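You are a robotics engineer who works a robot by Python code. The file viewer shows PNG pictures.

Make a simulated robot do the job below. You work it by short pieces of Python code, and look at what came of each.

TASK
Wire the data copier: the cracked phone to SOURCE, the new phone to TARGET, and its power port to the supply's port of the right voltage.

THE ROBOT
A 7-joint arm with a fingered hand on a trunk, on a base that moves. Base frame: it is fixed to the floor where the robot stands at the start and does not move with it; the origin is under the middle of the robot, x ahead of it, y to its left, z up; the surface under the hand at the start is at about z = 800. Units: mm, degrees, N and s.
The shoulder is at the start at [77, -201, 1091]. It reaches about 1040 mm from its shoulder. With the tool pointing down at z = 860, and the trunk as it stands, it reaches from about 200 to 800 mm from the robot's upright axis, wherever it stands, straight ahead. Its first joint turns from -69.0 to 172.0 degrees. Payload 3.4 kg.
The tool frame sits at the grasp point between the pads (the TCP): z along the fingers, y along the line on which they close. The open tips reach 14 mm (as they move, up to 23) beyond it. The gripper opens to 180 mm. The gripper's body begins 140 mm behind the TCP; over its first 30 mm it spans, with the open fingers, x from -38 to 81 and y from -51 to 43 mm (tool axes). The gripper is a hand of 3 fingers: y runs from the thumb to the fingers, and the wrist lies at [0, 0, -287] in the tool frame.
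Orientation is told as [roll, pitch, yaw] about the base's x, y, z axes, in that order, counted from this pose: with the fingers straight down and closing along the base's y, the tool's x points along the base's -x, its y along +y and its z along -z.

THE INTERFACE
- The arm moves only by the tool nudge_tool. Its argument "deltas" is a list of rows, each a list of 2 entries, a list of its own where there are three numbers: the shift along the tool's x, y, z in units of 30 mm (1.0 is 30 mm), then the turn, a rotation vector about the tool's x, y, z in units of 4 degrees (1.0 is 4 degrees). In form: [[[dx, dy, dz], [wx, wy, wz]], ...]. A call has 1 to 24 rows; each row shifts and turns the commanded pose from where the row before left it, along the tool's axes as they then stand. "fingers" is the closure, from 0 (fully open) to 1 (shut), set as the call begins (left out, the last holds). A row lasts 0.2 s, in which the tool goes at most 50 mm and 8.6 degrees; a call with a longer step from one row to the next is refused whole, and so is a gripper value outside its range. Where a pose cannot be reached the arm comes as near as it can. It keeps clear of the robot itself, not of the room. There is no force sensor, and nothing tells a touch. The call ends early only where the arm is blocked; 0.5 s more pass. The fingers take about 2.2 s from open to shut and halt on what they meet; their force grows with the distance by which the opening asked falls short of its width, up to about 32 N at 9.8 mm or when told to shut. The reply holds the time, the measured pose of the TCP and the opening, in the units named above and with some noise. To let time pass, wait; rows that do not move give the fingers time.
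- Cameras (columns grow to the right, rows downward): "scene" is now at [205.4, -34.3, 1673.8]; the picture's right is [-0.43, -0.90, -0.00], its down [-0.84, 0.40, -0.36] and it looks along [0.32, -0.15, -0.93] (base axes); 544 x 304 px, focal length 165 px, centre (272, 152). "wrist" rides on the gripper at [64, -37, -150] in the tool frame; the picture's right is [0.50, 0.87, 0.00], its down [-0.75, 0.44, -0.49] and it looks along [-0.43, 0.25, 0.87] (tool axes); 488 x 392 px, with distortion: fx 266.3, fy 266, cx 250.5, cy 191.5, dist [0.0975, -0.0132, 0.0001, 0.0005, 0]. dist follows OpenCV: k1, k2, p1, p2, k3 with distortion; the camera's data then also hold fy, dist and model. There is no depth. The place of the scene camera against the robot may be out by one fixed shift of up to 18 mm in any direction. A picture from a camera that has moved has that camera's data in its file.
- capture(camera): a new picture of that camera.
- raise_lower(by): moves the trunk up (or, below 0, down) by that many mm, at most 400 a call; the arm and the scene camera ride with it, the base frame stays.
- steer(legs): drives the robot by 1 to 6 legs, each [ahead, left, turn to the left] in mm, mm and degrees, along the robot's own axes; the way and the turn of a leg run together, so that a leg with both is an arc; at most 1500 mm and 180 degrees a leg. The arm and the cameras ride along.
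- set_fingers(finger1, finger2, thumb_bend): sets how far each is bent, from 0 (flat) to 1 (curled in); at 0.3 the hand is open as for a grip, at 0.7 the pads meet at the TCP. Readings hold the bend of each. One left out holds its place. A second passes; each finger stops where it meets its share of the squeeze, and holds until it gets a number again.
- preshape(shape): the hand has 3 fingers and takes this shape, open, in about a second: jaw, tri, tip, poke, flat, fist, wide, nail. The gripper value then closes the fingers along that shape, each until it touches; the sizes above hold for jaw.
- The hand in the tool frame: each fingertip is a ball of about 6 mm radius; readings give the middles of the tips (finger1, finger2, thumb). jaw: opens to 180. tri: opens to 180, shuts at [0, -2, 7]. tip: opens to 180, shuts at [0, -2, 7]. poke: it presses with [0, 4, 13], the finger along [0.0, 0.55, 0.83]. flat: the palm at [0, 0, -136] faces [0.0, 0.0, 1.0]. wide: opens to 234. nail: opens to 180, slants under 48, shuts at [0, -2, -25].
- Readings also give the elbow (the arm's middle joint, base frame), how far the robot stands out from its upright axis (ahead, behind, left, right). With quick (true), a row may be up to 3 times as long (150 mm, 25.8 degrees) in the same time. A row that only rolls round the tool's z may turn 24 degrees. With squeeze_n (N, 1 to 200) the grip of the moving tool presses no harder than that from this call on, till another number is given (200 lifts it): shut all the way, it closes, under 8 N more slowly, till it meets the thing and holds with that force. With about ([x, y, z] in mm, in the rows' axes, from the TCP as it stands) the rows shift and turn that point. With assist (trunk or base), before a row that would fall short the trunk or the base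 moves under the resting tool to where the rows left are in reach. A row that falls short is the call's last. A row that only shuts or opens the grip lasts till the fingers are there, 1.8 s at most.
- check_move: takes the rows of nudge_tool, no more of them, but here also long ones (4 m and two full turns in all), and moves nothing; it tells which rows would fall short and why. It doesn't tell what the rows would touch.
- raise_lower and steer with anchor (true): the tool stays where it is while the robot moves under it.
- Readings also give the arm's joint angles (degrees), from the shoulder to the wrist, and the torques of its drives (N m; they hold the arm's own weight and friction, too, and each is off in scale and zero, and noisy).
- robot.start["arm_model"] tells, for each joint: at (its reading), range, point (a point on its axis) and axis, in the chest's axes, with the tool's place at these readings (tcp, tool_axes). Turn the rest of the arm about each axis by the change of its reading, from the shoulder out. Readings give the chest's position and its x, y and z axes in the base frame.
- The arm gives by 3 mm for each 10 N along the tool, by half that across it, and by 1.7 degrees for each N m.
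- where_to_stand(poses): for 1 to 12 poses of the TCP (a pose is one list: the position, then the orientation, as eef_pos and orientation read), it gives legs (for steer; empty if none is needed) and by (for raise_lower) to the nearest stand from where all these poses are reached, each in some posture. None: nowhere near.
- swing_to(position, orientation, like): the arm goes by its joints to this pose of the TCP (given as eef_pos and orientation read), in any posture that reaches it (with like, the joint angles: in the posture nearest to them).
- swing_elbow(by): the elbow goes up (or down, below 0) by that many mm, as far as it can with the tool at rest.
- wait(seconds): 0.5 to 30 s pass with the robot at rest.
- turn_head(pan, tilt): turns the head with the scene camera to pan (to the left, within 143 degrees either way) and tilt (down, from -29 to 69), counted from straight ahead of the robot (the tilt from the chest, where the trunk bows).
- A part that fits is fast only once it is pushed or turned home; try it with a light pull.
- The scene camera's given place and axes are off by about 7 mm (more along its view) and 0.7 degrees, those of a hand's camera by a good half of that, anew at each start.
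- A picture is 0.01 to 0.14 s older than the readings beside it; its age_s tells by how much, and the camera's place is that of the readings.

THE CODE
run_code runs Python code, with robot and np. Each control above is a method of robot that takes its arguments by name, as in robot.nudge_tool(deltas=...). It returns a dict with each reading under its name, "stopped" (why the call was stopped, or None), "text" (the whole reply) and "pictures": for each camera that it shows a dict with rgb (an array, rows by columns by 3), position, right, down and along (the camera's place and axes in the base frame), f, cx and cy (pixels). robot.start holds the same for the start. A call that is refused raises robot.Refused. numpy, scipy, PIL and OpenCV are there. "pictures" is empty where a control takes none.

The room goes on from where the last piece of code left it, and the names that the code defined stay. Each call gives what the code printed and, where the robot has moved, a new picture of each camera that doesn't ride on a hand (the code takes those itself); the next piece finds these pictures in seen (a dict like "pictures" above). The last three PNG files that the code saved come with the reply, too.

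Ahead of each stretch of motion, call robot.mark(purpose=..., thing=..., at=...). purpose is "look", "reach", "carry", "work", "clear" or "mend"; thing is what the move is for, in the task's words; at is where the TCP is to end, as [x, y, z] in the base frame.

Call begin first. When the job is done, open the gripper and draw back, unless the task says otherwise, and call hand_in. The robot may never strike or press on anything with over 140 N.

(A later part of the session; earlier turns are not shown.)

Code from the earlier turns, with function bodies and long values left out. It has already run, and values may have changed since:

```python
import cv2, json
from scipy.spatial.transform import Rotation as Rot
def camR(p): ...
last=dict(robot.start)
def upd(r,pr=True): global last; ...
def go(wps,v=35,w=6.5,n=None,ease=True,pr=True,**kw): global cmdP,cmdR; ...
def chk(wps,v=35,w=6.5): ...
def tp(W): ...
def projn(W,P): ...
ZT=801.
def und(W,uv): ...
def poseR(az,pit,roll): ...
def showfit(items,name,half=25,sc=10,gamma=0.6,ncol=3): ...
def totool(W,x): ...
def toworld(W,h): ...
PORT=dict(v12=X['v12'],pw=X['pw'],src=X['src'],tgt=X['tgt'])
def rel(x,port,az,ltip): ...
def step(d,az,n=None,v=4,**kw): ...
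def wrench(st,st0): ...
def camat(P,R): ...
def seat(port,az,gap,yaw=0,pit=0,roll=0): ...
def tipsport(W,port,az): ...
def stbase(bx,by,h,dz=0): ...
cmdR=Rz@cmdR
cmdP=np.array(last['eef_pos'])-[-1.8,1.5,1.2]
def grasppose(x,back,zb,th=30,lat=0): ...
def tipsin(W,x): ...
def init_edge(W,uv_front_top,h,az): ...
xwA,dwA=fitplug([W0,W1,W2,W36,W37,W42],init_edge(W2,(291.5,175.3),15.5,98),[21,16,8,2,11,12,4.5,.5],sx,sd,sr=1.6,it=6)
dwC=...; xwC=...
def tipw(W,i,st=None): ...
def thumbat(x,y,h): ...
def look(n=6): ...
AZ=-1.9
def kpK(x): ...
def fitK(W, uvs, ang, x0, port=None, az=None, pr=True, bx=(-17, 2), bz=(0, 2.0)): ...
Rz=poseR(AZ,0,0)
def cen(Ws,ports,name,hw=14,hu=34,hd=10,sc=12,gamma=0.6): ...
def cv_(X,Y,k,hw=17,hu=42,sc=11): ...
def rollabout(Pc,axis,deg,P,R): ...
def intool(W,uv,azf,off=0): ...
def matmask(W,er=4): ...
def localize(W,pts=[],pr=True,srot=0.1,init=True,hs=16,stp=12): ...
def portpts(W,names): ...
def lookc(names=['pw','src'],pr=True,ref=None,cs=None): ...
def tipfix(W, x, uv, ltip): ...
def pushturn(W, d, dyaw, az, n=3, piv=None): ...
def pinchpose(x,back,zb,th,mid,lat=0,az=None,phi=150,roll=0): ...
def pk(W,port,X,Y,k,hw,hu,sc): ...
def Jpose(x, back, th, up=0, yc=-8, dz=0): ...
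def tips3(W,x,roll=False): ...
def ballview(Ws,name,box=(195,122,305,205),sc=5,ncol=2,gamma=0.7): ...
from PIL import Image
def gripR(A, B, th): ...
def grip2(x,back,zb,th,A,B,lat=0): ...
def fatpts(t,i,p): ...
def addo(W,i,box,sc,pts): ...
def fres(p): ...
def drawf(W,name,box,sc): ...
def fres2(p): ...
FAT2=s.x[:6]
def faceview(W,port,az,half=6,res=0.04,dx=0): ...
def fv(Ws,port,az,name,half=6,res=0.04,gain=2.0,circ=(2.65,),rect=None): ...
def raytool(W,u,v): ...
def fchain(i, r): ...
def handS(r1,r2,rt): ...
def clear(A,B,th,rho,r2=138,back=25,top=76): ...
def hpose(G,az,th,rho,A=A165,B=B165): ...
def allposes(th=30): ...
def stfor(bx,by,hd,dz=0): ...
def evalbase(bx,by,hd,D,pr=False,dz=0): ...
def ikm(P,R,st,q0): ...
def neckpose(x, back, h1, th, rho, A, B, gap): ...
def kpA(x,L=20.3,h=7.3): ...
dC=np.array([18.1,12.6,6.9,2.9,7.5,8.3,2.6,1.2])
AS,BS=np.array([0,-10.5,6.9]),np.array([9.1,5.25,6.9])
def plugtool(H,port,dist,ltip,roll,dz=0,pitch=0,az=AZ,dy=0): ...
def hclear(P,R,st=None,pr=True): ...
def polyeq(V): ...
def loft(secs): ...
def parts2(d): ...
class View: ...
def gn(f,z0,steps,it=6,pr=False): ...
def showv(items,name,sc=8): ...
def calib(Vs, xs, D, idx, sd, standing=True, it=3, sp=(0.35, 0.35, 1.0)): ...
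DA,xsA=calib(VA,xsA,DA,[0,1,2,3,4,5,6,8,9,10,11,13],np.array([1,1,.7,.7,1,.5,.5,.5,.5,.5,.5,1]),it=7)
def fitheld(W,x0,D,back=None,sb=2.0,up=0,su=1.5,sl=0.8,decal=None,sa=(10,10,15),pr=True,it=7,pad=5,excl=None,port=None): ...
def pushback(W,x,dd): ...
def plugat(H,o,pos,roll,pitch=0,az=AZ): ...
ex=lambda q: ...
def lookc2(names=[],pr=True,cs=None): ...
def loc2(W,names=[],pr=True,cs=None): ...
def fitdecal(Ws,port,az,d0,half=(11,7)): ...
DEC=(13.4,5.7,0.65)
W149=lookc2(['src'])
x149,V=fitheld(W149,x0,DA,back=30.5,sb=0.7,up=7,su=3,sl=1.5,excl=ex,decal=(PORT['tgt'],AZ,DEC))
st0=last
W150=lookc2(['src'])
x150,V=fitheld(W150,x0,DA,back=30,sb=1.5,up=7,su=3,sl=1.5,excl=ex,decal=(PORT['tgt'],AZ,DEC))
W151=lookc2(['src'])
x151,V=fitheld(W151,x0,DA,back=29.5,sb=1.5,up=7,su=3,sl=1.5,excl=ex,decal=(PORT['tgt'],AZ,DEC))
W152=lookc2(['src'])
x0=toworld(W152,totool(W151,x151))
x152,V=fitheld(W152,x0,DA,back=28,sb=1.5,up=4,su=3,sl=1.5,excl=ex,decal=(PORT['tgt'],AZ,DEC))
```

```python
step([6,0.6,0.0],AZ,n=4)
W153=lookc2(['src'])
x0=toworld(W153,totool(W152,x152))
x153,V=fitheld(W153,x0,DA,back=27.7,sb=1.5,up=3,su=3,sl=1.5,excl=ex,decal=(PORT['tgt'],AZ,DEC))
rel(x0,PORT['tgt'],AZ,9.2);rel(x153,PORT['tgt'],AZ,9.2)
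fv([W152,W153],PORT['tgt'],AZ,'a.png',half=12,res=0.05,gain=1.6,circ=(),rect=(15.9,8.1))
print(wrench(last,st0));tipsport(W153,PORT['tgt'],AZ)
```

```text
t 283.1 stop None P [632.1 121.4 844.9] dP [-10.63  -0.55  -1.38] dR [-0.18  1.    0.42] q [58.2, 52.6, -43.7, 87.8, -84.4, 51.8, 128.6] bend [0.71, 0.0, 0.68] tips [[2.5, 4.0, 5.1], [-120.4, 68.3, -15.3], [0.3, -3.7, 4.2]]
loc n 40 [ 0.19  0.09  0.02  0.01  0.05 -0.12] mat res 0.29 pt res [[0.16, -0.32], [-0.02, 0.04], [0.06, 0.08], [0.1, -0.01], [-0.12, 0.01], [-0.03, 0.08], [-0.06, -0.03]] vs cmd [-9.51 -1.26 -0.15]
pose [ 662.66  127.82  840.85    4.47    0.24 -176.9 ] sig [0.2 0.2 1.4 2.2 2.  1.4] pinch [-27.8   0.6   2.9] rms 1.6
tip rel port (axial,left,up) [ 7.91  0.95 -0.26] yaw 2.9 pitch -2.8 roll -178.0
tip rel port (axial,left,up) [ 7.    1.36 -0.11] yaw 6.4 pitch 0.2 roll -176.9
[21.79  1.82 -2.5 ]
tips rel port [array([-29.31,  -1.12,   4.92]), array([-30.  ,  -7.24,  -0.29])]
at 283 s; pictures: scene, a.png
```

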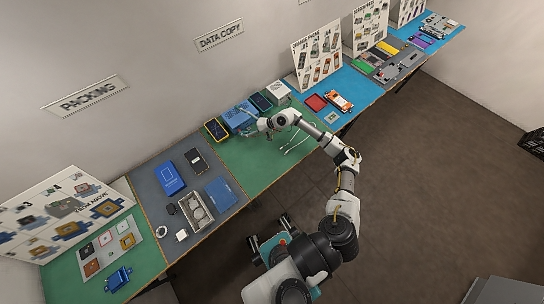

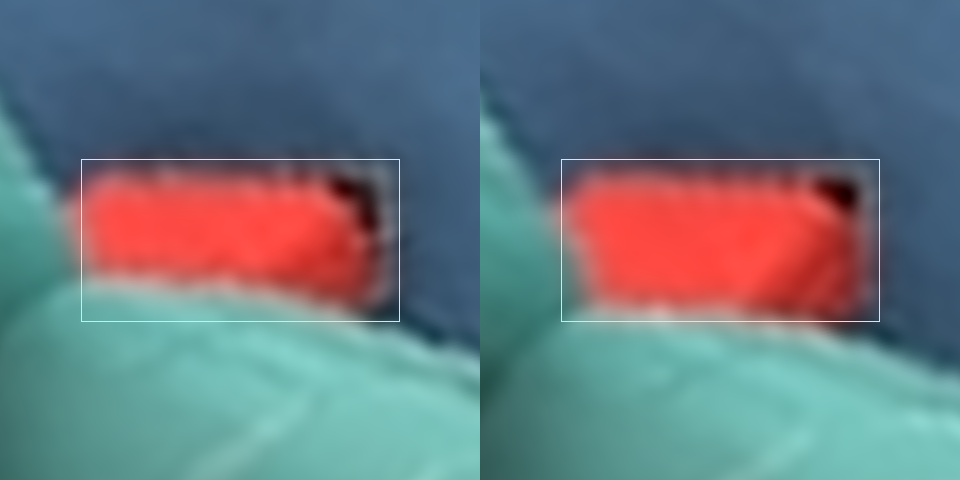

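```python
step([-1.5,3.2,0.3],AZ,n=3)
W154=lookc2(['src'])
x0=toworld(W154,totool(W153,x153))
x154,V=fitheld(W154,x0,DA,back=27.7,sb=1.5,up=3,su=3,sl=1.5,excl=ex,decal=(PORT['tgt'],AZ,DEC))
rel(x0,PORT['tgt'],AZ,9.2);rel(x154,PORT['tgt'],AZ,9.2)
fv([W153,W154],PORT['tgt'],AZ,'a.png',half=12,res=0.05,gain=1.6,circ=(),rect=(15.9,8.1))
print(wrench(last,st0));tipsport(W154,PORT['tgt'],AZ)
```

```text
t 283.9 stop None P [632.2 121.9 844.9] dP [-9.13 -3.3  -1.68] dR [-0.32  0.99  0.4 ] q [58.3, 52.6, -43.8, 88.0, -84.7, 51.7, 129.0] bend [0.71, 0.0, 0.68] tips [[2.5, 4.0, 5.1], [-120.4, 68.3, -15.3], [0.6, -4.7, 3.6]]
loc n 36 [ 0.21  0.2  -0.15 -0.01  0.04 -0.06] mat res 0.23 pt res [[0.08, -0.36], [-0.08, 0.04], [0.01, 0.06], [0.07, -0.0], [0.11, 0.02], [-0.04, 0.04], [-0.07, -0.04]] vs cmd [-7.91 -4.1  -0.21]
pose [ 662.19  127.62  840.93    3.63   -0.38 -177.35] sig [0.2 0.1 1.4 1.6 1.7 1.1] pinch [-27.6   0.2   2.7] rms 1.7
tip rel port (axial,left,up) [7.19 1.76 0.08] yaw 6.4 pitch 0.2 roll -176.9
tip rel port (axial,left,up) [ 6.55  1.   -0.13] yaw 5.5 pitch -0.4 roll -177.3
[20.63  4.32 -2.05]
tips rel port [array([-29.11,  -0.71,   5.15]), array([-30.64,  -7.54,  -0.55])]
at 284 s; pictures: scene, a.png
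```

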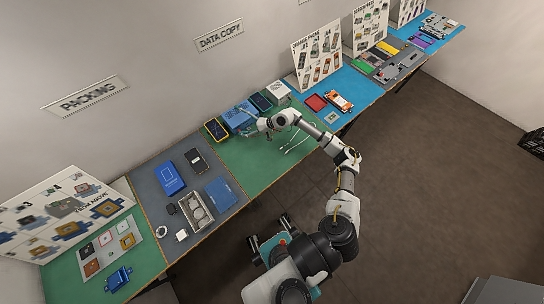

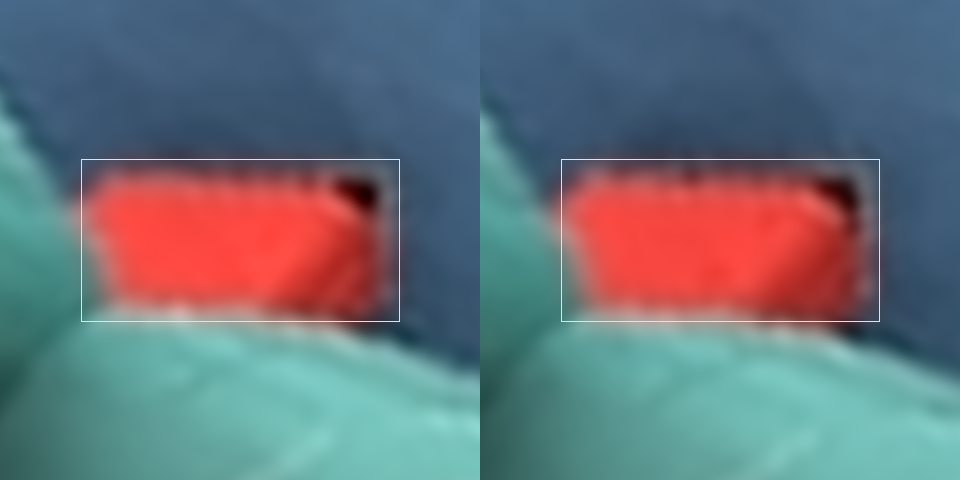

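```python
robot.mark(purpose='clear',thing='red cable USB-A plug in TARGET',at=[610,115,890])
step([-8.5,-2.8,0.5],AZ,n=3)
print(wrench(last,st0))
upd(robot.set_fingers(finger1=0.66,thumb_bend=0.66))
W155=lookc2(['src'])
ballview(['W154','W155'],'b.png')
Image.fromarray(np.clip(W155['rgb'],0,255).astype(np.uint8)).resize((976,784),Image.BICUBIC).save('a.png')
tipsport(W155,PORT['tgt'],AZ)
```

```text
t 284.7 stop None P [631.5 123.  846.7] dP [-1.25  0.31 -0.38] dR [-0.06  0.38  0.22] q [57.7, 53.4, -43.5, 89.2, -84.7, 50.8, 129.4] bend [0.71, 0.0, 0.69] tips [[2.5, 4.0, 5.1], [-120.4, 68.3, -15.3], [-0.1, -4.2, 4.3]]
[ 0.28  2.08 -0.87]
t 285.7 stop None P [630.3 123.6 845.7] dP [-2.45  0.91 -1.38] dR [0.08 0.39 0.24] q [57.4, 53.5, -43.4, 89.3, -84.5, 50.6, 129.2] bend [0.66, 0.0, 0.65] tips [[12.9, 7.8, 7.3], [-120.4, 68.3, -15.3], [-0.1, -13.6, 6.1]]
loc n 35 [-0.25 -0.18  0.78  0.09 -0.14 -0.01] mat res 0.25 pt res [[0.14, -0.2], [0.08, -0.21], [0.04, 0.06], [0.08, 0.1], [0.05, 0.04], [0.03, 0.11], [-0.16, 0.13], [-0.21, 0.05], [-0.32, 0.05], [-0.13, -0.21]] vs cmd [-1.81 -1.07 -0.01]
tips rel port [array([-37.35,   9.41,   5.68]), array([-33.21, -11.01,  -8.25])]
at 286 s; pictures: scene, b.png, a.png
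```

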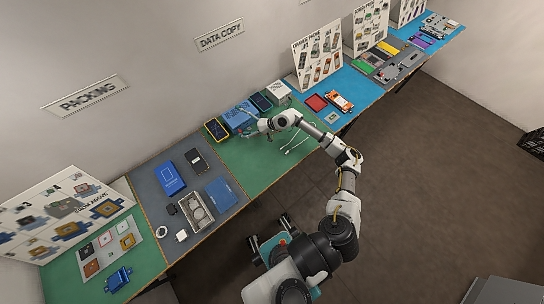

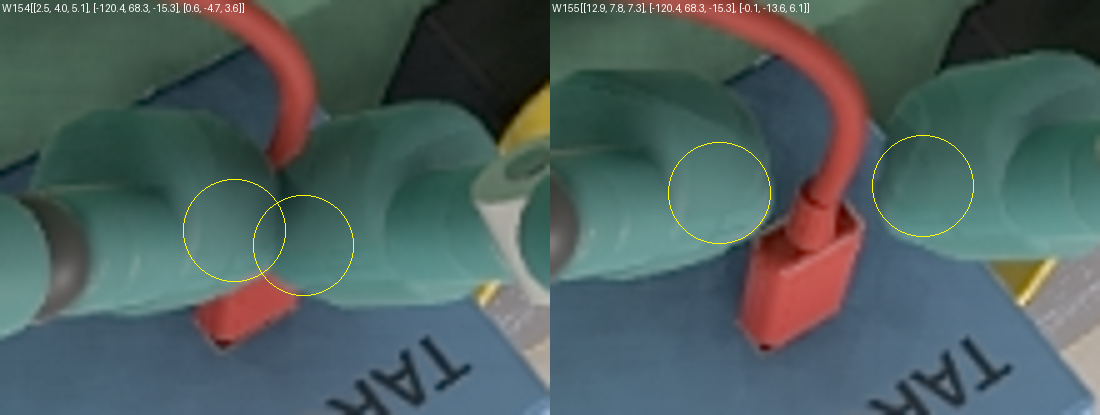

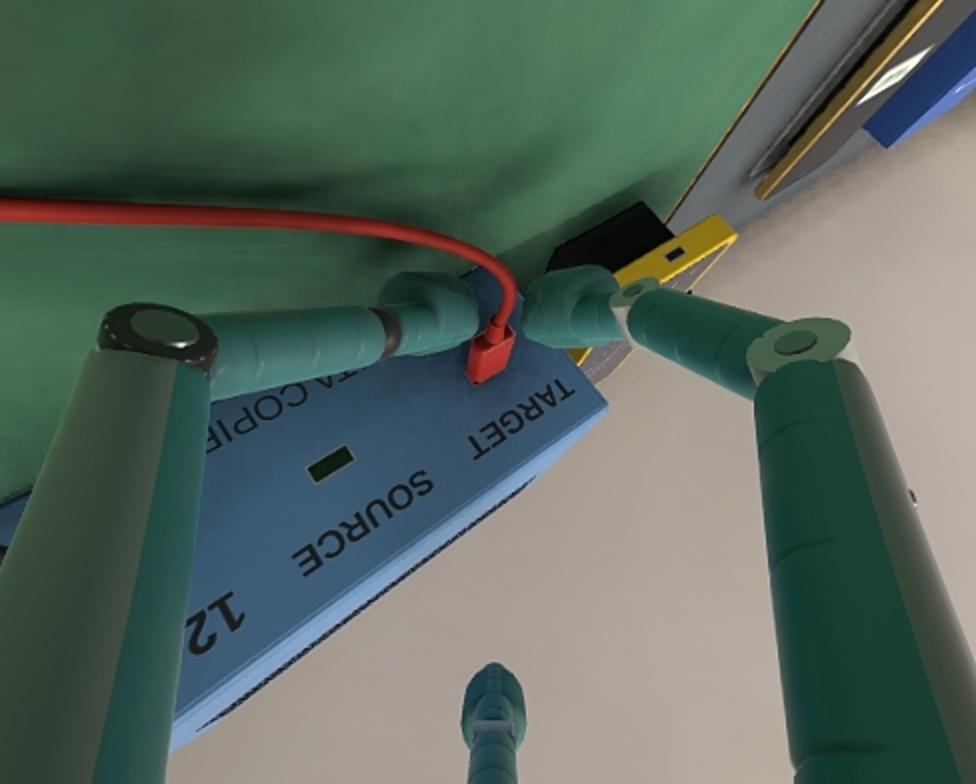

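```python
def fitport(Ws,port,az,D,x0=None,g0=1.5,excl=None,dec=None,slat=0.15,sa=(2,2,2)):
    x0=np.r_[port+poseR(az,0,0)@[-g0,0,0],az,0,180] if x0 is None else x0
    Vs=[View(W,x0,d=D,decal=dec,pad=4,excl=excl) for W in Ws];EQ=parts2(D);Ra=poseR(az,0,0)
    def X(z): return np.r_[x0[:3]+Ra@z[:3],x0[3:]+z[3:]]
    def f(z):
        x=X(z);p=list(((port-x[:3])@poseR(*x[3:]))[1:]/slat)+list((x[3:]-[az,0,x0[5]])/sa)
        return np.r_[np.concatenate([V.res(x,EQ) for V in Vs]),np.repeat(p,16)/4*2.5]
    z,r,sg=gn(f,np.zeros(6),np.array([.3,.15,.15,.7,.7,1.2]),it=7);x=X(z)
    print('body front rel port',Ra.T@(x[:3]-port),'angles',x[3:]-[az,0,0],'sig',(sg*2.5).round(2));return x,Vs
x,Vs=fitport([W155],PORT['tgt'],AZ,DA,dec=(PORT['tgt'],AZ,DEC))
showv([(Vs[0],x,DA)],'b.png',sc=10)
```

```text
body front rel port [-0.32  0.   -0.18] angles [ -1.38   4.5  179.98] sig [0.36 0.11 0.09 0.45 0.4  0.68]
at 286 s; pictures: b.png
```

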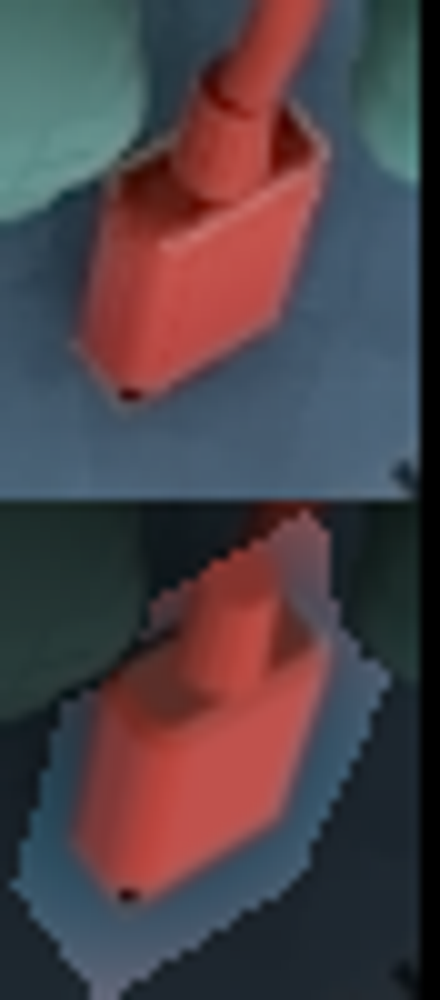

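```python
print(xwC,xwA,dwC,dwA,dC,AS,BS)
print(FAT2)
Pg,Rg=grip2(xwC,22.5,8,30,AS,BS)
P1=cmdP+Rz@np.array([-6,-16,26.])
Ppre=Pg+np.array([0,-15,70.])
print(Pg,Rg)
print(chk([(P1,cmdR),(Ppre,Rg)]))
```

```text
[416.6   19.91 807.33  96.16  -0.38  91.49] [377.14  12.38 809.2   97.08  -0.08  88.94] [18.01 11.13  7.04  2.66  6.99  6.64  1.69  0.6 ] [20.82 13.52  8.33  2.06  9.22 11.98  3.67  0.5 ] [18.1 12.6  6.9  2.9  7.5  8.3  2.6  1.2] [  0.  -10.5   6.9] [9.1  5.25 6.9 ]
[41.63 10.33  3.4  11.51 10.17  1.47]
[418.96  -1.92 817.65] [[-0.42 -0.91 -0.06]
 [-0.77  0.32  0.55]
 [-0.48  0.28 -0.83]]
every row is in reach
fingertips at the last pose, as now bent (base frame): [[405.0, -20.0, 878.0], [407.0, 90.0, 977.0], [430.0, -17.0, 879.0]]
None
at 286 s; pictures: scene
```

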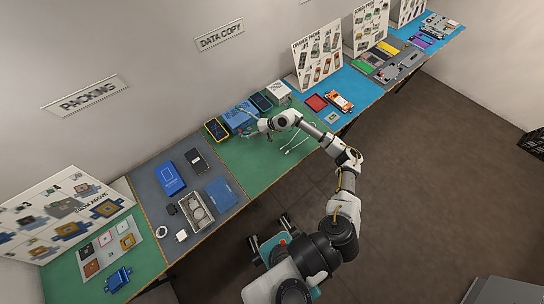

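```python
robot.mark(purpose='reach',thing='white cable micro-USB plug',at=[419,-2,818])
Rm=Rot.from_rotvec(Rot.from_matrix(Rg@cmdR.T).as_rotvec()*0.55).as_matrix()@cmdR
Pm=np.array([515,45,905.])
go([(P1,cmdR),(Pm,Rm)],v=30)
W156=look(8);localize(W156)
Image.fromarray(np.clip(W156['rgb'],0,255).astype(np.uint8)).rotate(180).resize((1220,980),Image.BICUBIC).save('a.png')
```

```text
t 288.6 stop None P [514.1  45.6 903.8] dP [-0.9  0.6 -1.2] dR [0.07 0.34 0.03] q [63.9, 58.5, -38.5, 78.3, -67.4, 87.9, 70.4] bend [0.66, 0.0, 0.66] tips [[12.9, 7.8, 7.3], [-120.4, 68.3, -15.3], [-0.7, -15.9, 6.4]]
loc n 691 [ 0.84  0.    1.5  -0.05 -0.    0.05] mat res 0.09 pt res [] vs cmd [ 0.49 -0.45  0.12]
at 289 s; pictures: scene, a.png
```

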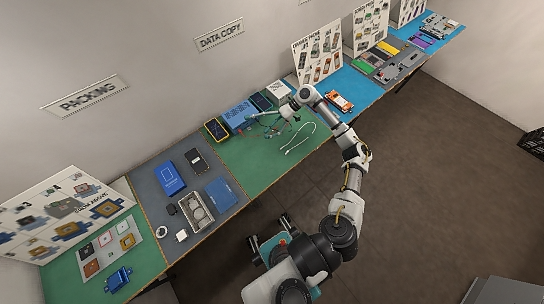

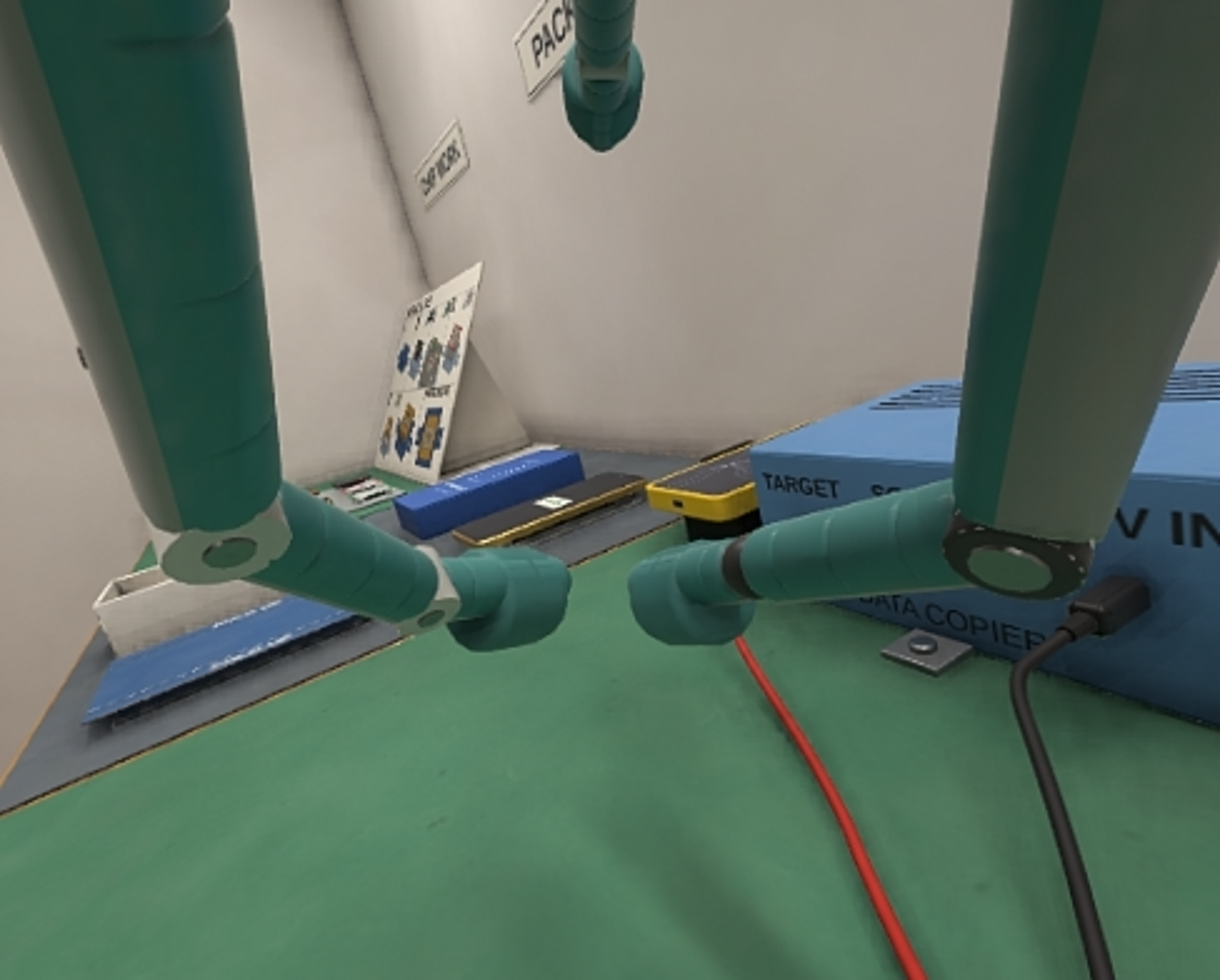

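```python
Ppre=Pg+np.array([0,-6,30.])
go([(Ppre+np.array([15,0,25.]),Rg),(Ppre,Rg)],v=30)
W157=look(8);localize(W157)
Image.fromarray(np.clip(W157['rgb'],0,255).astype(np.uint8)).rotate(180).resize((1220,980),Image.BICUBIC).save('a.png')
showfit([(W157,xwC,dwC),(W157,xwA,dwA)],'b.png')
```

```text
t 291.0 stop None P [417.2  -5.6 847.7] dP [-1.76  2.32  0.05] dR [ 0.01  0.45 -0.07] q [64.4, 62.9, -42.2, 79.3, -74.3, 104.0, 29.4] bend [0.66, 0.0, 0.66] tips [[12.9, 7.8, 7.3], [-120.4, 68.3, -15.3], [-0.7, -15.9, 6.4]]
loc n 457 [ 1.21 -1.65  0.42  0.09  0.03  0.09] mat res 0.08 pt res [] vs cmd [-0.81 -0.02  1.41]
at 291 s; pictures: scene, a.png, b.png
```

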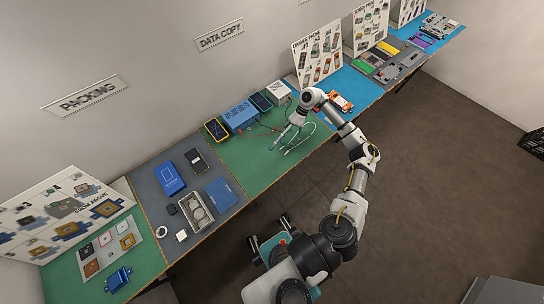

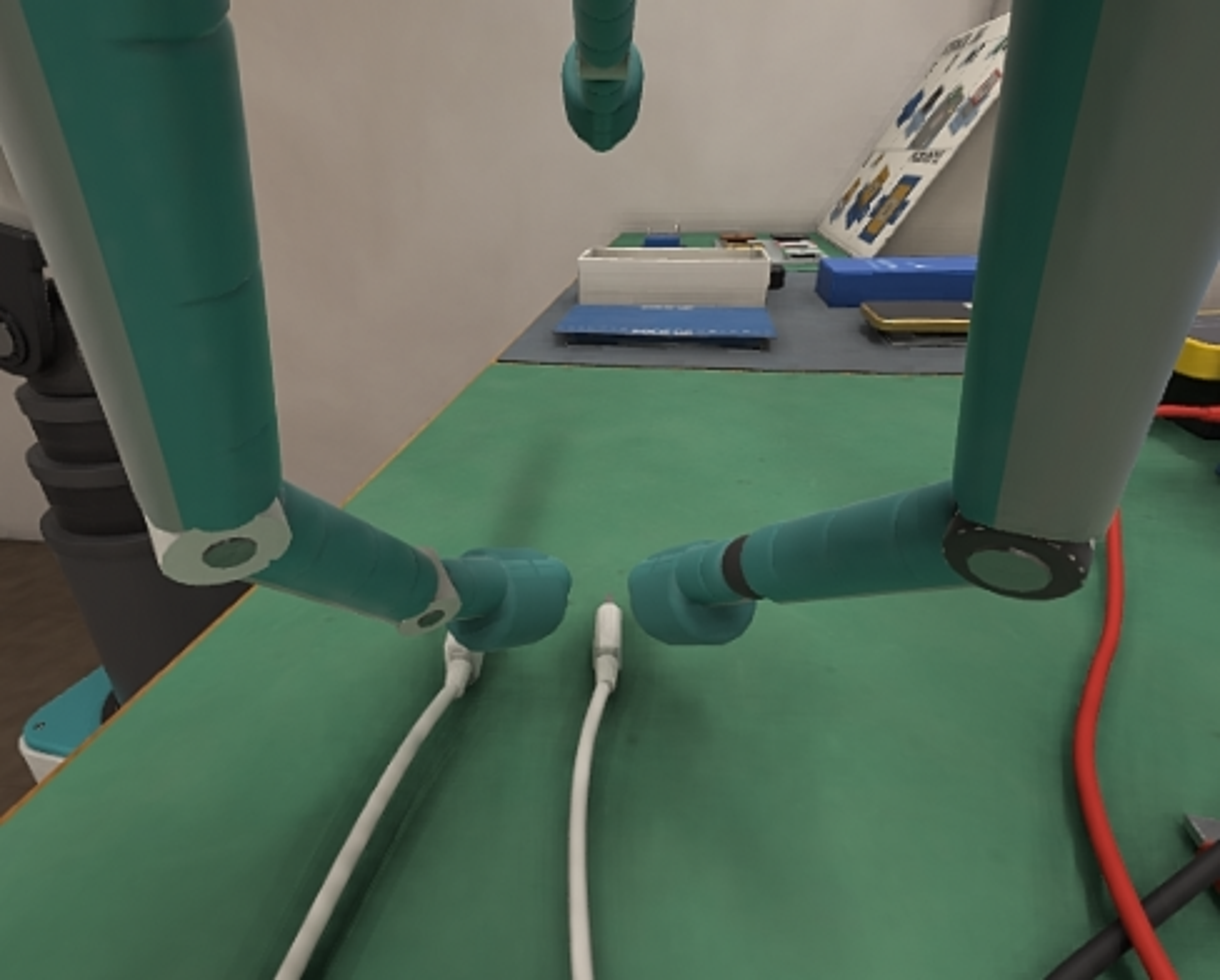

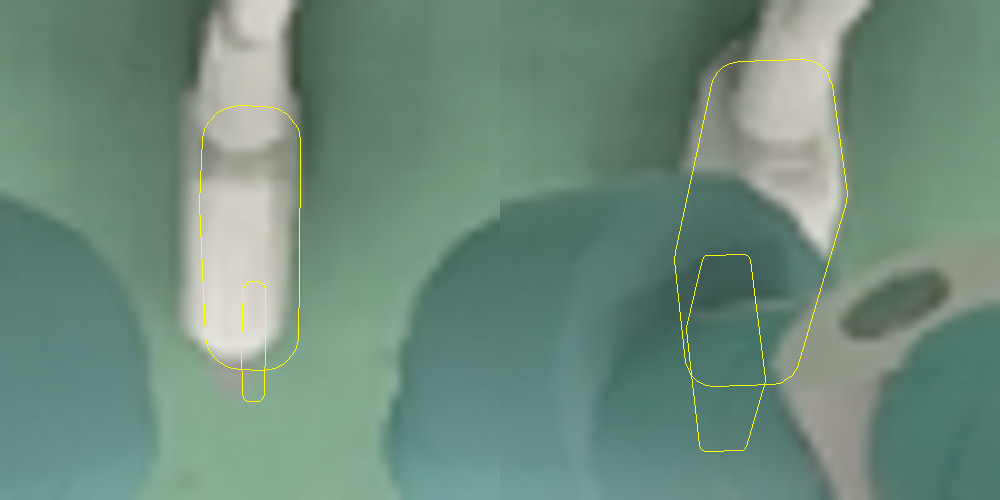

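```python
names=[k for k in globals() if k[0]=='W' and k[1:].isdigit()]
out=[]
for k in names:
    W=globals()[k]
    try:
        c=(PORT['yel']-W['position'])@camR(W);uv=projn(W,PORT['yel'])[0]
        if c[2]>0 and 5<uv[0]<483 and 5<uv[1]<387 and abs(c[0]/c[2])<1 and abs(c[1]/c[2])<0.8: out.append((k,round(np.linalg.norm(c)),uv.round().tolist()))
    except Exception as e: pass
print(out)
Ws=[o[0] for o in sorted(out,key=lambda o:o[1])[:32]]
T=[]
for k in Ws:
    a=np.clip(faceview(globals()[k],PORT['yel'],AZ,12,0.12)*1.3,0,255).astype(np.uint8).copy();cv2.putText(a,k,(2,12),0,0.45,(255,255,255));T.append(a)
Image.fromarray(np.vstack([np.hstack(T[i:i+8]) for i in range(0,32,8)])).save('a.png')
```

```text
[('W0', 616, [335.0, 292.0]), ('W1', 570, [211.0, 280.0]), ('W2', 516, [65.0, 243.0]), ('W3', 517, [66.0, 243.0]), ('W4', 474, [30.0, 271.0]), ('W5', 467, [17.0, 290.0]), ('W6', 464, [15.0, 292.0]), ('W7', 467, [21.0, 278.0]), ('W30', 631, [367.0, 332.0]), ('W35', 632, [366.0, 331.0]), ('W36', 446, [166.0, 244.0]), ('W44', 490, [6.0, 293.0]), ('W45', 490, [6.0, 293.0]), ('W46', 490, [6.0, 293.0]), ('W47', 486, [14.0, 289.0]), ('W48', 485, [13.0, 292.0]), ('W49', 484, [13.0, 293.0]), ('W50', 489, [22.0, 273.0]), ('W51', 489, [22.0, 273.0]), ('W93', 377, [304.0, 286.0]), ('W94', 377, [304.0, 286.0]), ('W95', 377, [304.0, 286.0]), ('W96', 365, [265.0, 333.0]), ('W97', 342, [270.0, 384.0]), ('W103', 369, [290.0, 304.0]), ('W104', 368, [287.0, 316.0]), ('W105', 368, [287.0, 316.0]), ('W106', 368, [287.0, 316.0]), ('W107', 368, [287.0, 317.0]), ('W108', 324, [445.0, 300.0]), ('W109', 314, [475.0, 299.0]), ('W110', 314, [475.0, 299.0]), ('W119', 322, [441.0, 250.0]), ('W120', 318, [452.0, 257.0]), ('W121', 318, [452.0, 258.0]), ('W122', 318, [452.0, 260.0]), ('W131', 483,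 [161.0, 232.0]), ('W132', 462, [119.0, 288.0]), ('W133', 459, [118.0, 297.0]), ('W134', 457, [119.0, 298.0]), ('W135', 457, [119.0, 298.0]), ('W136', 457, [119.0, 298.0]), ('W137', 458, [119.0, 298.0]), ('W138', 473, [226.0, 280.0]), ('W139', 471, [225.0, 286.0]), ('W140', 471, [225.0, 287.0]), ('W141', 370, [351.0, 266.0]), ('W142', 210, [416.0, 253.0]), ('W143', 242, [350.0, 57.0]), ('W144', 247, [336.0, 48.0]), ('W145', 251, [347.0, 46.0]), ('W146', 253, [347.0, 42.0]), ('W147', 270, [328.0, 140.0]), ('W148', 263, [333.0, 133.0]), ('W149', 261, [334.0, 130.0]), ('W150', 260, [335.0, 128.0]), ('W151', 257, [338.0, 128.0]), ('W152', 254, [340.0, 125.0]), ('W153', 252, [340.0, 124.0]), ('W154', 252, [340.0, 124.0]), ('W155', 253, [338.0, 124.0]), ('W156', 410, [217.0, 189.0]), ('W157', 455, [30.0, 254.0])]
at 291 s; pictures: a.png
```

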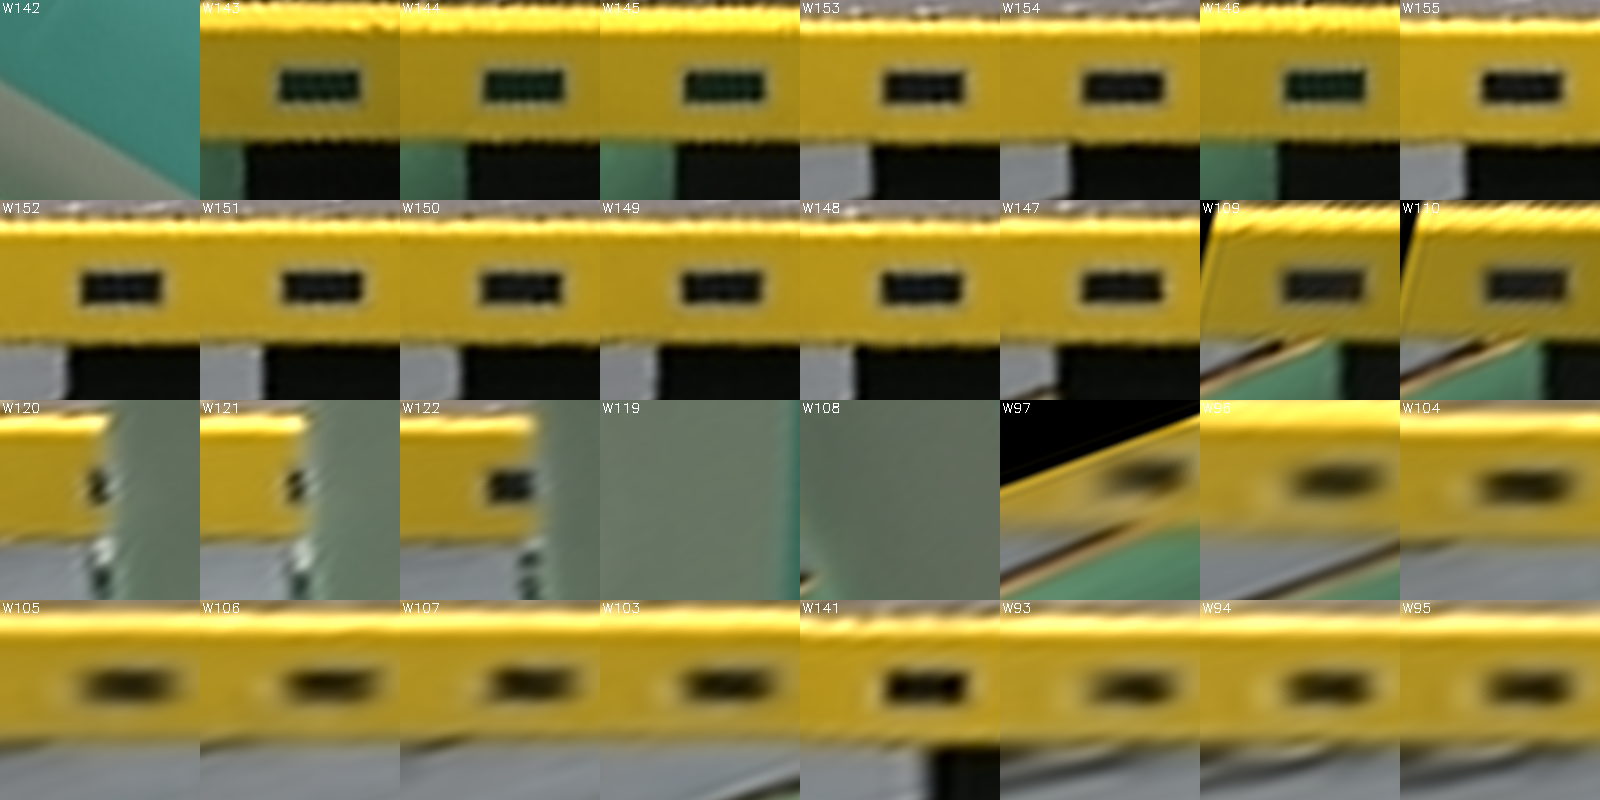

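```python
Y0=PORT['yel']+Rz@np.array([0,-2.6,1.5])
Wy=['W143','W144','W147','W149','W152','W155','W109','W110','W141','W104','W107','W93','W156']
o=fitdecal([globals()[k] for k in Wy],Y0,AZ,(9.3,3.7,0.65),half=(10,5.5))
obs=[]
for k,z in zip(Wy,o):
    W=globals()[k];obs.append((W,*projn(W,Y0+Rz@[0,z[0],z[1]])[0]))
def trin(obs):
    A=np.zeros((3,3));b=np.zeros(3)
    for W,u,v in obs:
        d=camR(W)@und(W,[[u,v]])[0];d/=np.linalg.norm(d);M=(np.eye(3)-np.outer(d,d))/np.linalg.norm(W['position']-Y0)**2;A+=M;b+=M@W['position']
    X=np.linalg.solve(A,b);return X,[(projn(W,X)[0]-[u,v]).round(2).tolist() for W,u,v in obs]
print(trin(obs))
out=[]
for k in names:
    W=globals()[k]
    try:
        c=(PORT['teal']-W['position'])@camR(W);uv=projn(W,PORT['teal'])[0]
        if c[2]>0 and 5<uv[0]<483 and 5<uv[1]<387 and abs(c[0]/c[2])<1 and abs(c[1]/c[2])<0.8: out.append((k,round(np.linalg.norm(c)),uv.round().tolist()))
    except Exception as e: pass
Ws=[o[0] for o in sorted(out,key=lambda o:o[1])[:32]];print(Ws)
T=[]
for k in Ws:
    a=np.clip(faceview(globals()[k],PORT['teal'],AZ,12,0.12)*1.3,0,255).astype(np.uint8).copy();cv2.putText(a,k,(2,12),0,0.45,(255,255,255));T.append(a)
Image.fromarray(np.vstack([np.hstack(T[i:i+8]) for i in range(0,32,8)])).save('a.png')
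```

```text
[ 0.3   0.19  9.6   3.52  0.66 -0.11] 2.4
[-0.21  0.16  9.59  3.56  0.65  0.01] 2.1
[ 0.    0.05  9.53  3.56  0.65 -0.  ] 2.6
[ 0.05  0.01  9.5   3.61  0.65 -0.32] 2.7
[ 0.09 -0.03  9.6   3.58  0.65 -0.44] 2.9
[0.02 0.01 9.55 3.58 0.65 0.23] 2.6
[-0.17  0.24  9.39  3.39  0.67  0.1 ] 2.0
[-0.49  0.31  9.38  3.43  0.67  0.39] 2.1
[-0.47 -0.    9.51  3.54  0.65  1.14] 3.7
[-0.61  0.13  9.52  3.41  0.65  1.55] 2.4
[-1.07  0.4   9.12  3.57  0.65  2.29] 2.4
[-1.44 -0.05  8.91  3.58  0.65  2.78] 2.8
[-0.76  0.14  9.36  3.84  0.65  1.89] 2.7
(array([667.67, 230.1 , 841.27]), [[-0.17, 0.24], [0.29, -0.04], [-0.02, -0.04], [-0.05, -0.02], [-0.07, 0.06], [-0.05, -0.01], [-0.2, -0.12], [0.1, -0.06], [0.11, 0.06], [-0.1, -0.08], [0.09, -0.22], [0.13, 0.17], [0.13, 0.04]])
['W101', 'W102', 'W97', 'W96', 'W103', 'W61', 'W60', 'W58', 'W62', 'W59', 'W115', 'W57', 'W116', 'W117', 'W118', 'W113', 'W114', 'W112', 'W111', 'W92', 'W80', 'W81', 'W82', 'W109', 'W110', 'W83', 'W108', 'W79', 'W128', 'W129', 'W130', 'W91']
at 291 s; pictures: a.png
```

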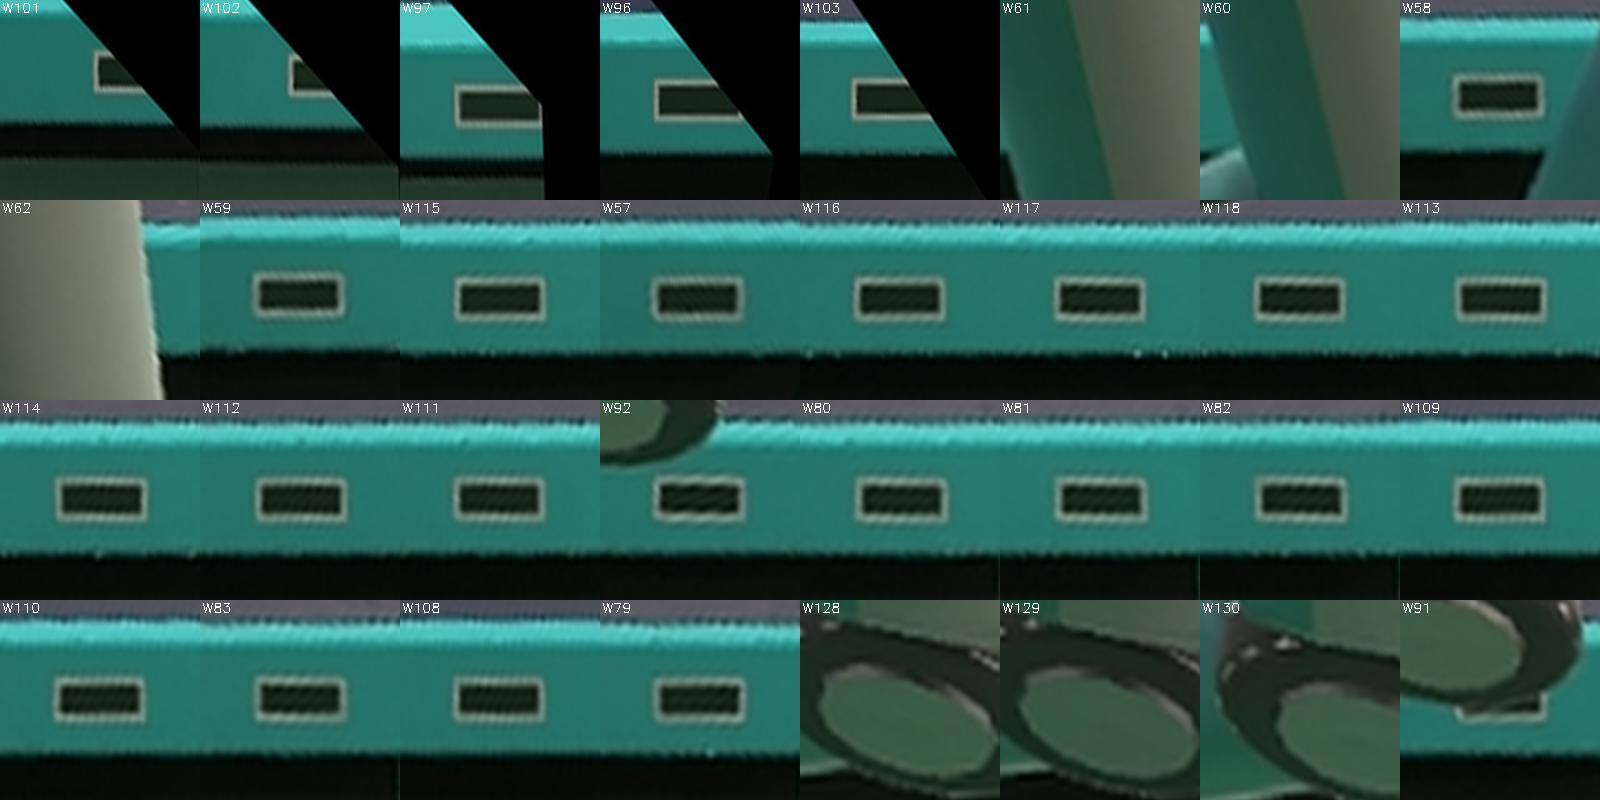

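```python
PORT['yel']=np.array([667.7,230.1,841.2])
o=fitdecal([globals()[k] for k in ['W58','W57','W115','W116','W113','W112','W80','W109','W108']],PORT['teal'],AZ,(9.5,3.6,0.65),half=(10,5.5))
out=[]
for k in names:
    W=globals()[k]
    try:
        c=(xwC[:3]-W['position'])@camR(W);uv=projn(W,xwC[:3])[0]
        if c[2]>0 and 15<uv[0]<473 and 15<uv[1]<377 and abs(c[0]/c[2])<1 and abs(c[1]/c[2])<0.8: out.append((k,round(np.linalg.norm(c))))
    except Exception as e: pass
print(out)
Ws=[o[0] for o in sorted(out,key=lambda o:o[1])[:24]]
T=[]
for k in Ws:
    W=globals()[k];c=projn(W,xwC[:3]-poseR(*xwC[3:])[:,0]*8)[0].round().astype(int);x0_,y0_=c-30
    a=np.pad(W['rgb'],((99,99),(99,99),(0,0)))[y0_+99:y0_+159,x0_+99:x0_+159];a=cv2.resize(np.clip(a,0,255).astype(np.uint8),(240,240),interpolation=cv2.INTER_CUBIC);cv2.putText(a,k,(2,12),0,0.45,(255,255,0));T.append(a)
Image.fromarray(np.vstack([np.hstack(T[i:i+6]) for i in range(0,24,6)])).save('a.png')
```

```text
[ 0.24  0.49  9.53  3.66  0.58 -0.22] 3.0
[ 0.34  0.2   9.63  3.62  0.61 -0.13] 2.5
[ 0.03  0.17  9.59  3.57  0.62 -0.58] 2.5
[ 0.09  0.17  9.59  3.58  0.62 -0.6 ] 2.6
[-0.08  0.15  9.61  3.62  0.6   0.36] 3.0
[-0.09  0.11  9.62  3.62  0.6   0.26] 2.8
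[-0.15  0.07  9.68  3.66  0.57  0.61] 3.0
[ 0.08  0.11  9.6   3.63  0.6  -0.65] 3.1
[0.18 0.12 9.58 3.6  0.63 0.28] 2.8
[('W0', 451), ('W1', 373), ('W2', 310), ('W3', 311), ('W4', 253), ('W5', 238), ('W6', 237), ('W7', 244), ('W36', 233), ('W37', 248), ('W38', 235), ('W39', 235), ('W40', 234), ('W41', 243), ('W42', 261), ('W43', 234), ('W44', 237), ('W45', 238), ('W46', 237), ('W47', 239), ('W48', 237), ('W49', 236), ('W50', 248), ('W51', 249), ('W131', 267), ('W132', 239), ('W133', 230), ('W134', 230), ('W135', 230), ('W136', 230), ('W137', 230), ('W138', 235), ('W139', 230), ('W140', 230), ('W157', 208)]
at 291 s; pictures: a.png
```

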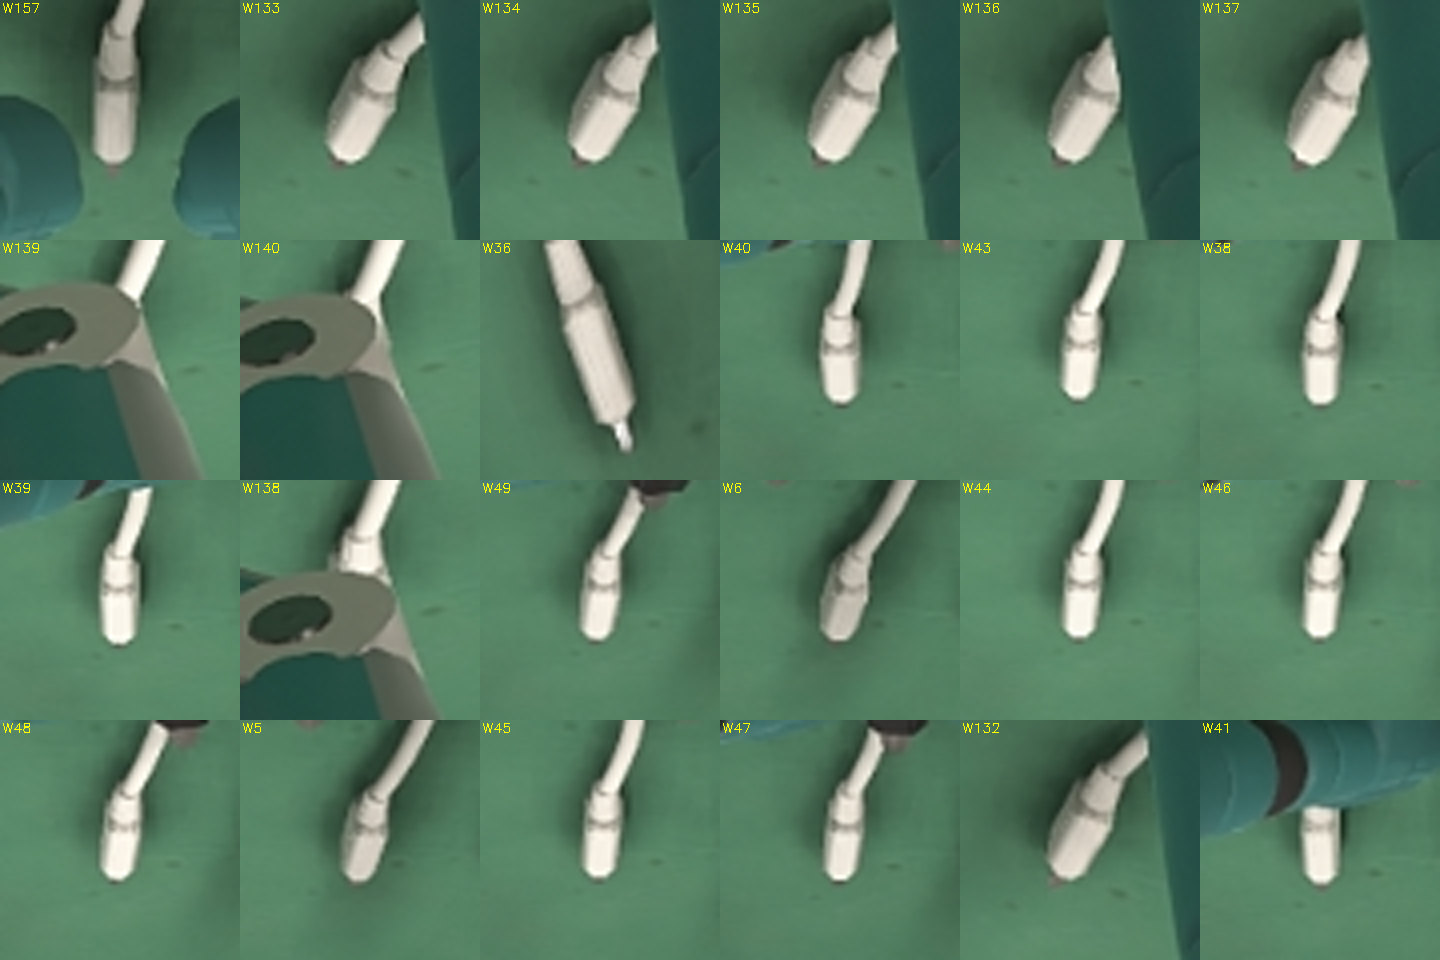

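```python
DC0=np.array([18.5,12.0,6.8,2.4,7.0,8.3,2.4,1.1,1.3,1.0,0.5,3.1,2.6,9.5])
def fitmat(Ws,x0,D,standing=True,pad=5,excl=None,pr=True):
    x0=x0.copy();x0[2]=ZT+(D[1] if standing else D[2])/2;x0[4]=0
    Vs=[View(W,x0,d=D,pad=pad,excl=excl) for W in Ws];EQ=parts2(D)
    def X(z): x=x0.copy();x[[0,1,3]]+=z;return x
    z,r,sg=gn(lambda z:np.concatenate([V.res(X(z),EQ) for V in Vs]),np.zeros(3),np.array([.25,.25,.8]),it=10)
    if pr: print(X(z),(sg*2.5).round(2),round(r.std()*6,1))
    return X(z),Vs
Vs=[];xs=[]
xi=xwC.copy();xi[5]=90
for k in ['W36','W133','W135','W157','W40','W49','W132','W2']:
    x,V=fitmat([globals()[k]],xi,DC0);x,V=fitmat([globals()[k]],x,DC0,pr=False);Vs.append(V[0]);xs.append(x)
DCw,xs=calib(Vs,xs,DC0,[0,1,2,3,4,5,6,8,9,11,12,13],[1,1,1,1,1,.5,.4,.7,.7,.4,.4,1],it=4,sp=(0.5,0.5,1.5))
print(np.array(xs))
showv([(V,x,DCw) for V,x in zip(Vs,xs)],'a.png',sc=6)
```

```text
[416.46  20.52 807.    96.85   0.    90.  ] [0.04 0.06 0.15] 6.6
[418.18  16.74 807.    92.72   0.    90.  ] [0.06 0.1  0.2 ] 9.8
[418.19  16.58 807.    92.71   0.    90.  ] [0.05 0.1  0.18] 8.9
[418.36  18.2  807.    93.3    0.    90.  ] [0.09 0.1  0.25] 6.9
[416.91  18.83 807.    97.34   0.    90.  ] [0.07 0.12 0.22] 13.3
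[418.25  17.39 807.    92.07   0.    90.  ] [0.06 0.13 0.22] 13.3
[418.24  17.29 807.    92.47   0.    90.  ] [0.07 0.12 0.24] 8.1
[416.11  18.51 807.    95.99   0.    90.  ] [0.09 0.13 0.32] 11.1
8482 [18.48 12.06  6.96  2.37  6.82  8.06  2.57  1.1   0.86  1.33  0.5   2.94  2.53 10.25]
7728 [18.61 12.3   7.08  2.53  6.64  7.88  2.66  1.1   0.69  1.53  0.5   2.88  2.51 10.69]
7382 [18.8  12.5   7.16  2.71  6.6   7.69  2.72  1.1   0.62  1.65  0.5   2.88  2.48 11.05]
7130 [18.88 12.56  7.22  2.8   6.69  7.92  2.77  1.1   0.44  1.72  0.5   2.9   2.42 11.37]
[[416.54  19.8  807.28  96.84   0.    90.  ]
 [418.4   16.69 807.28  92.17   0.    90.  ]
 [418.4   16.66 807.28  92.47   0.    90.  ]
 [418.4   16.98 807.28  93.27   0.    90.  ]
 [416.89  18.68 807.28  97.45   0.    90.  ]
 [418.26  17.48 807.28  91.94   0.    90.  ]
 [418.46  16.81 807.28  92.13   0.    90.  ]
 [416.16  18.62 807.28  95.93   0.    90.  ]]
at 291 s; pictures: a.png
```

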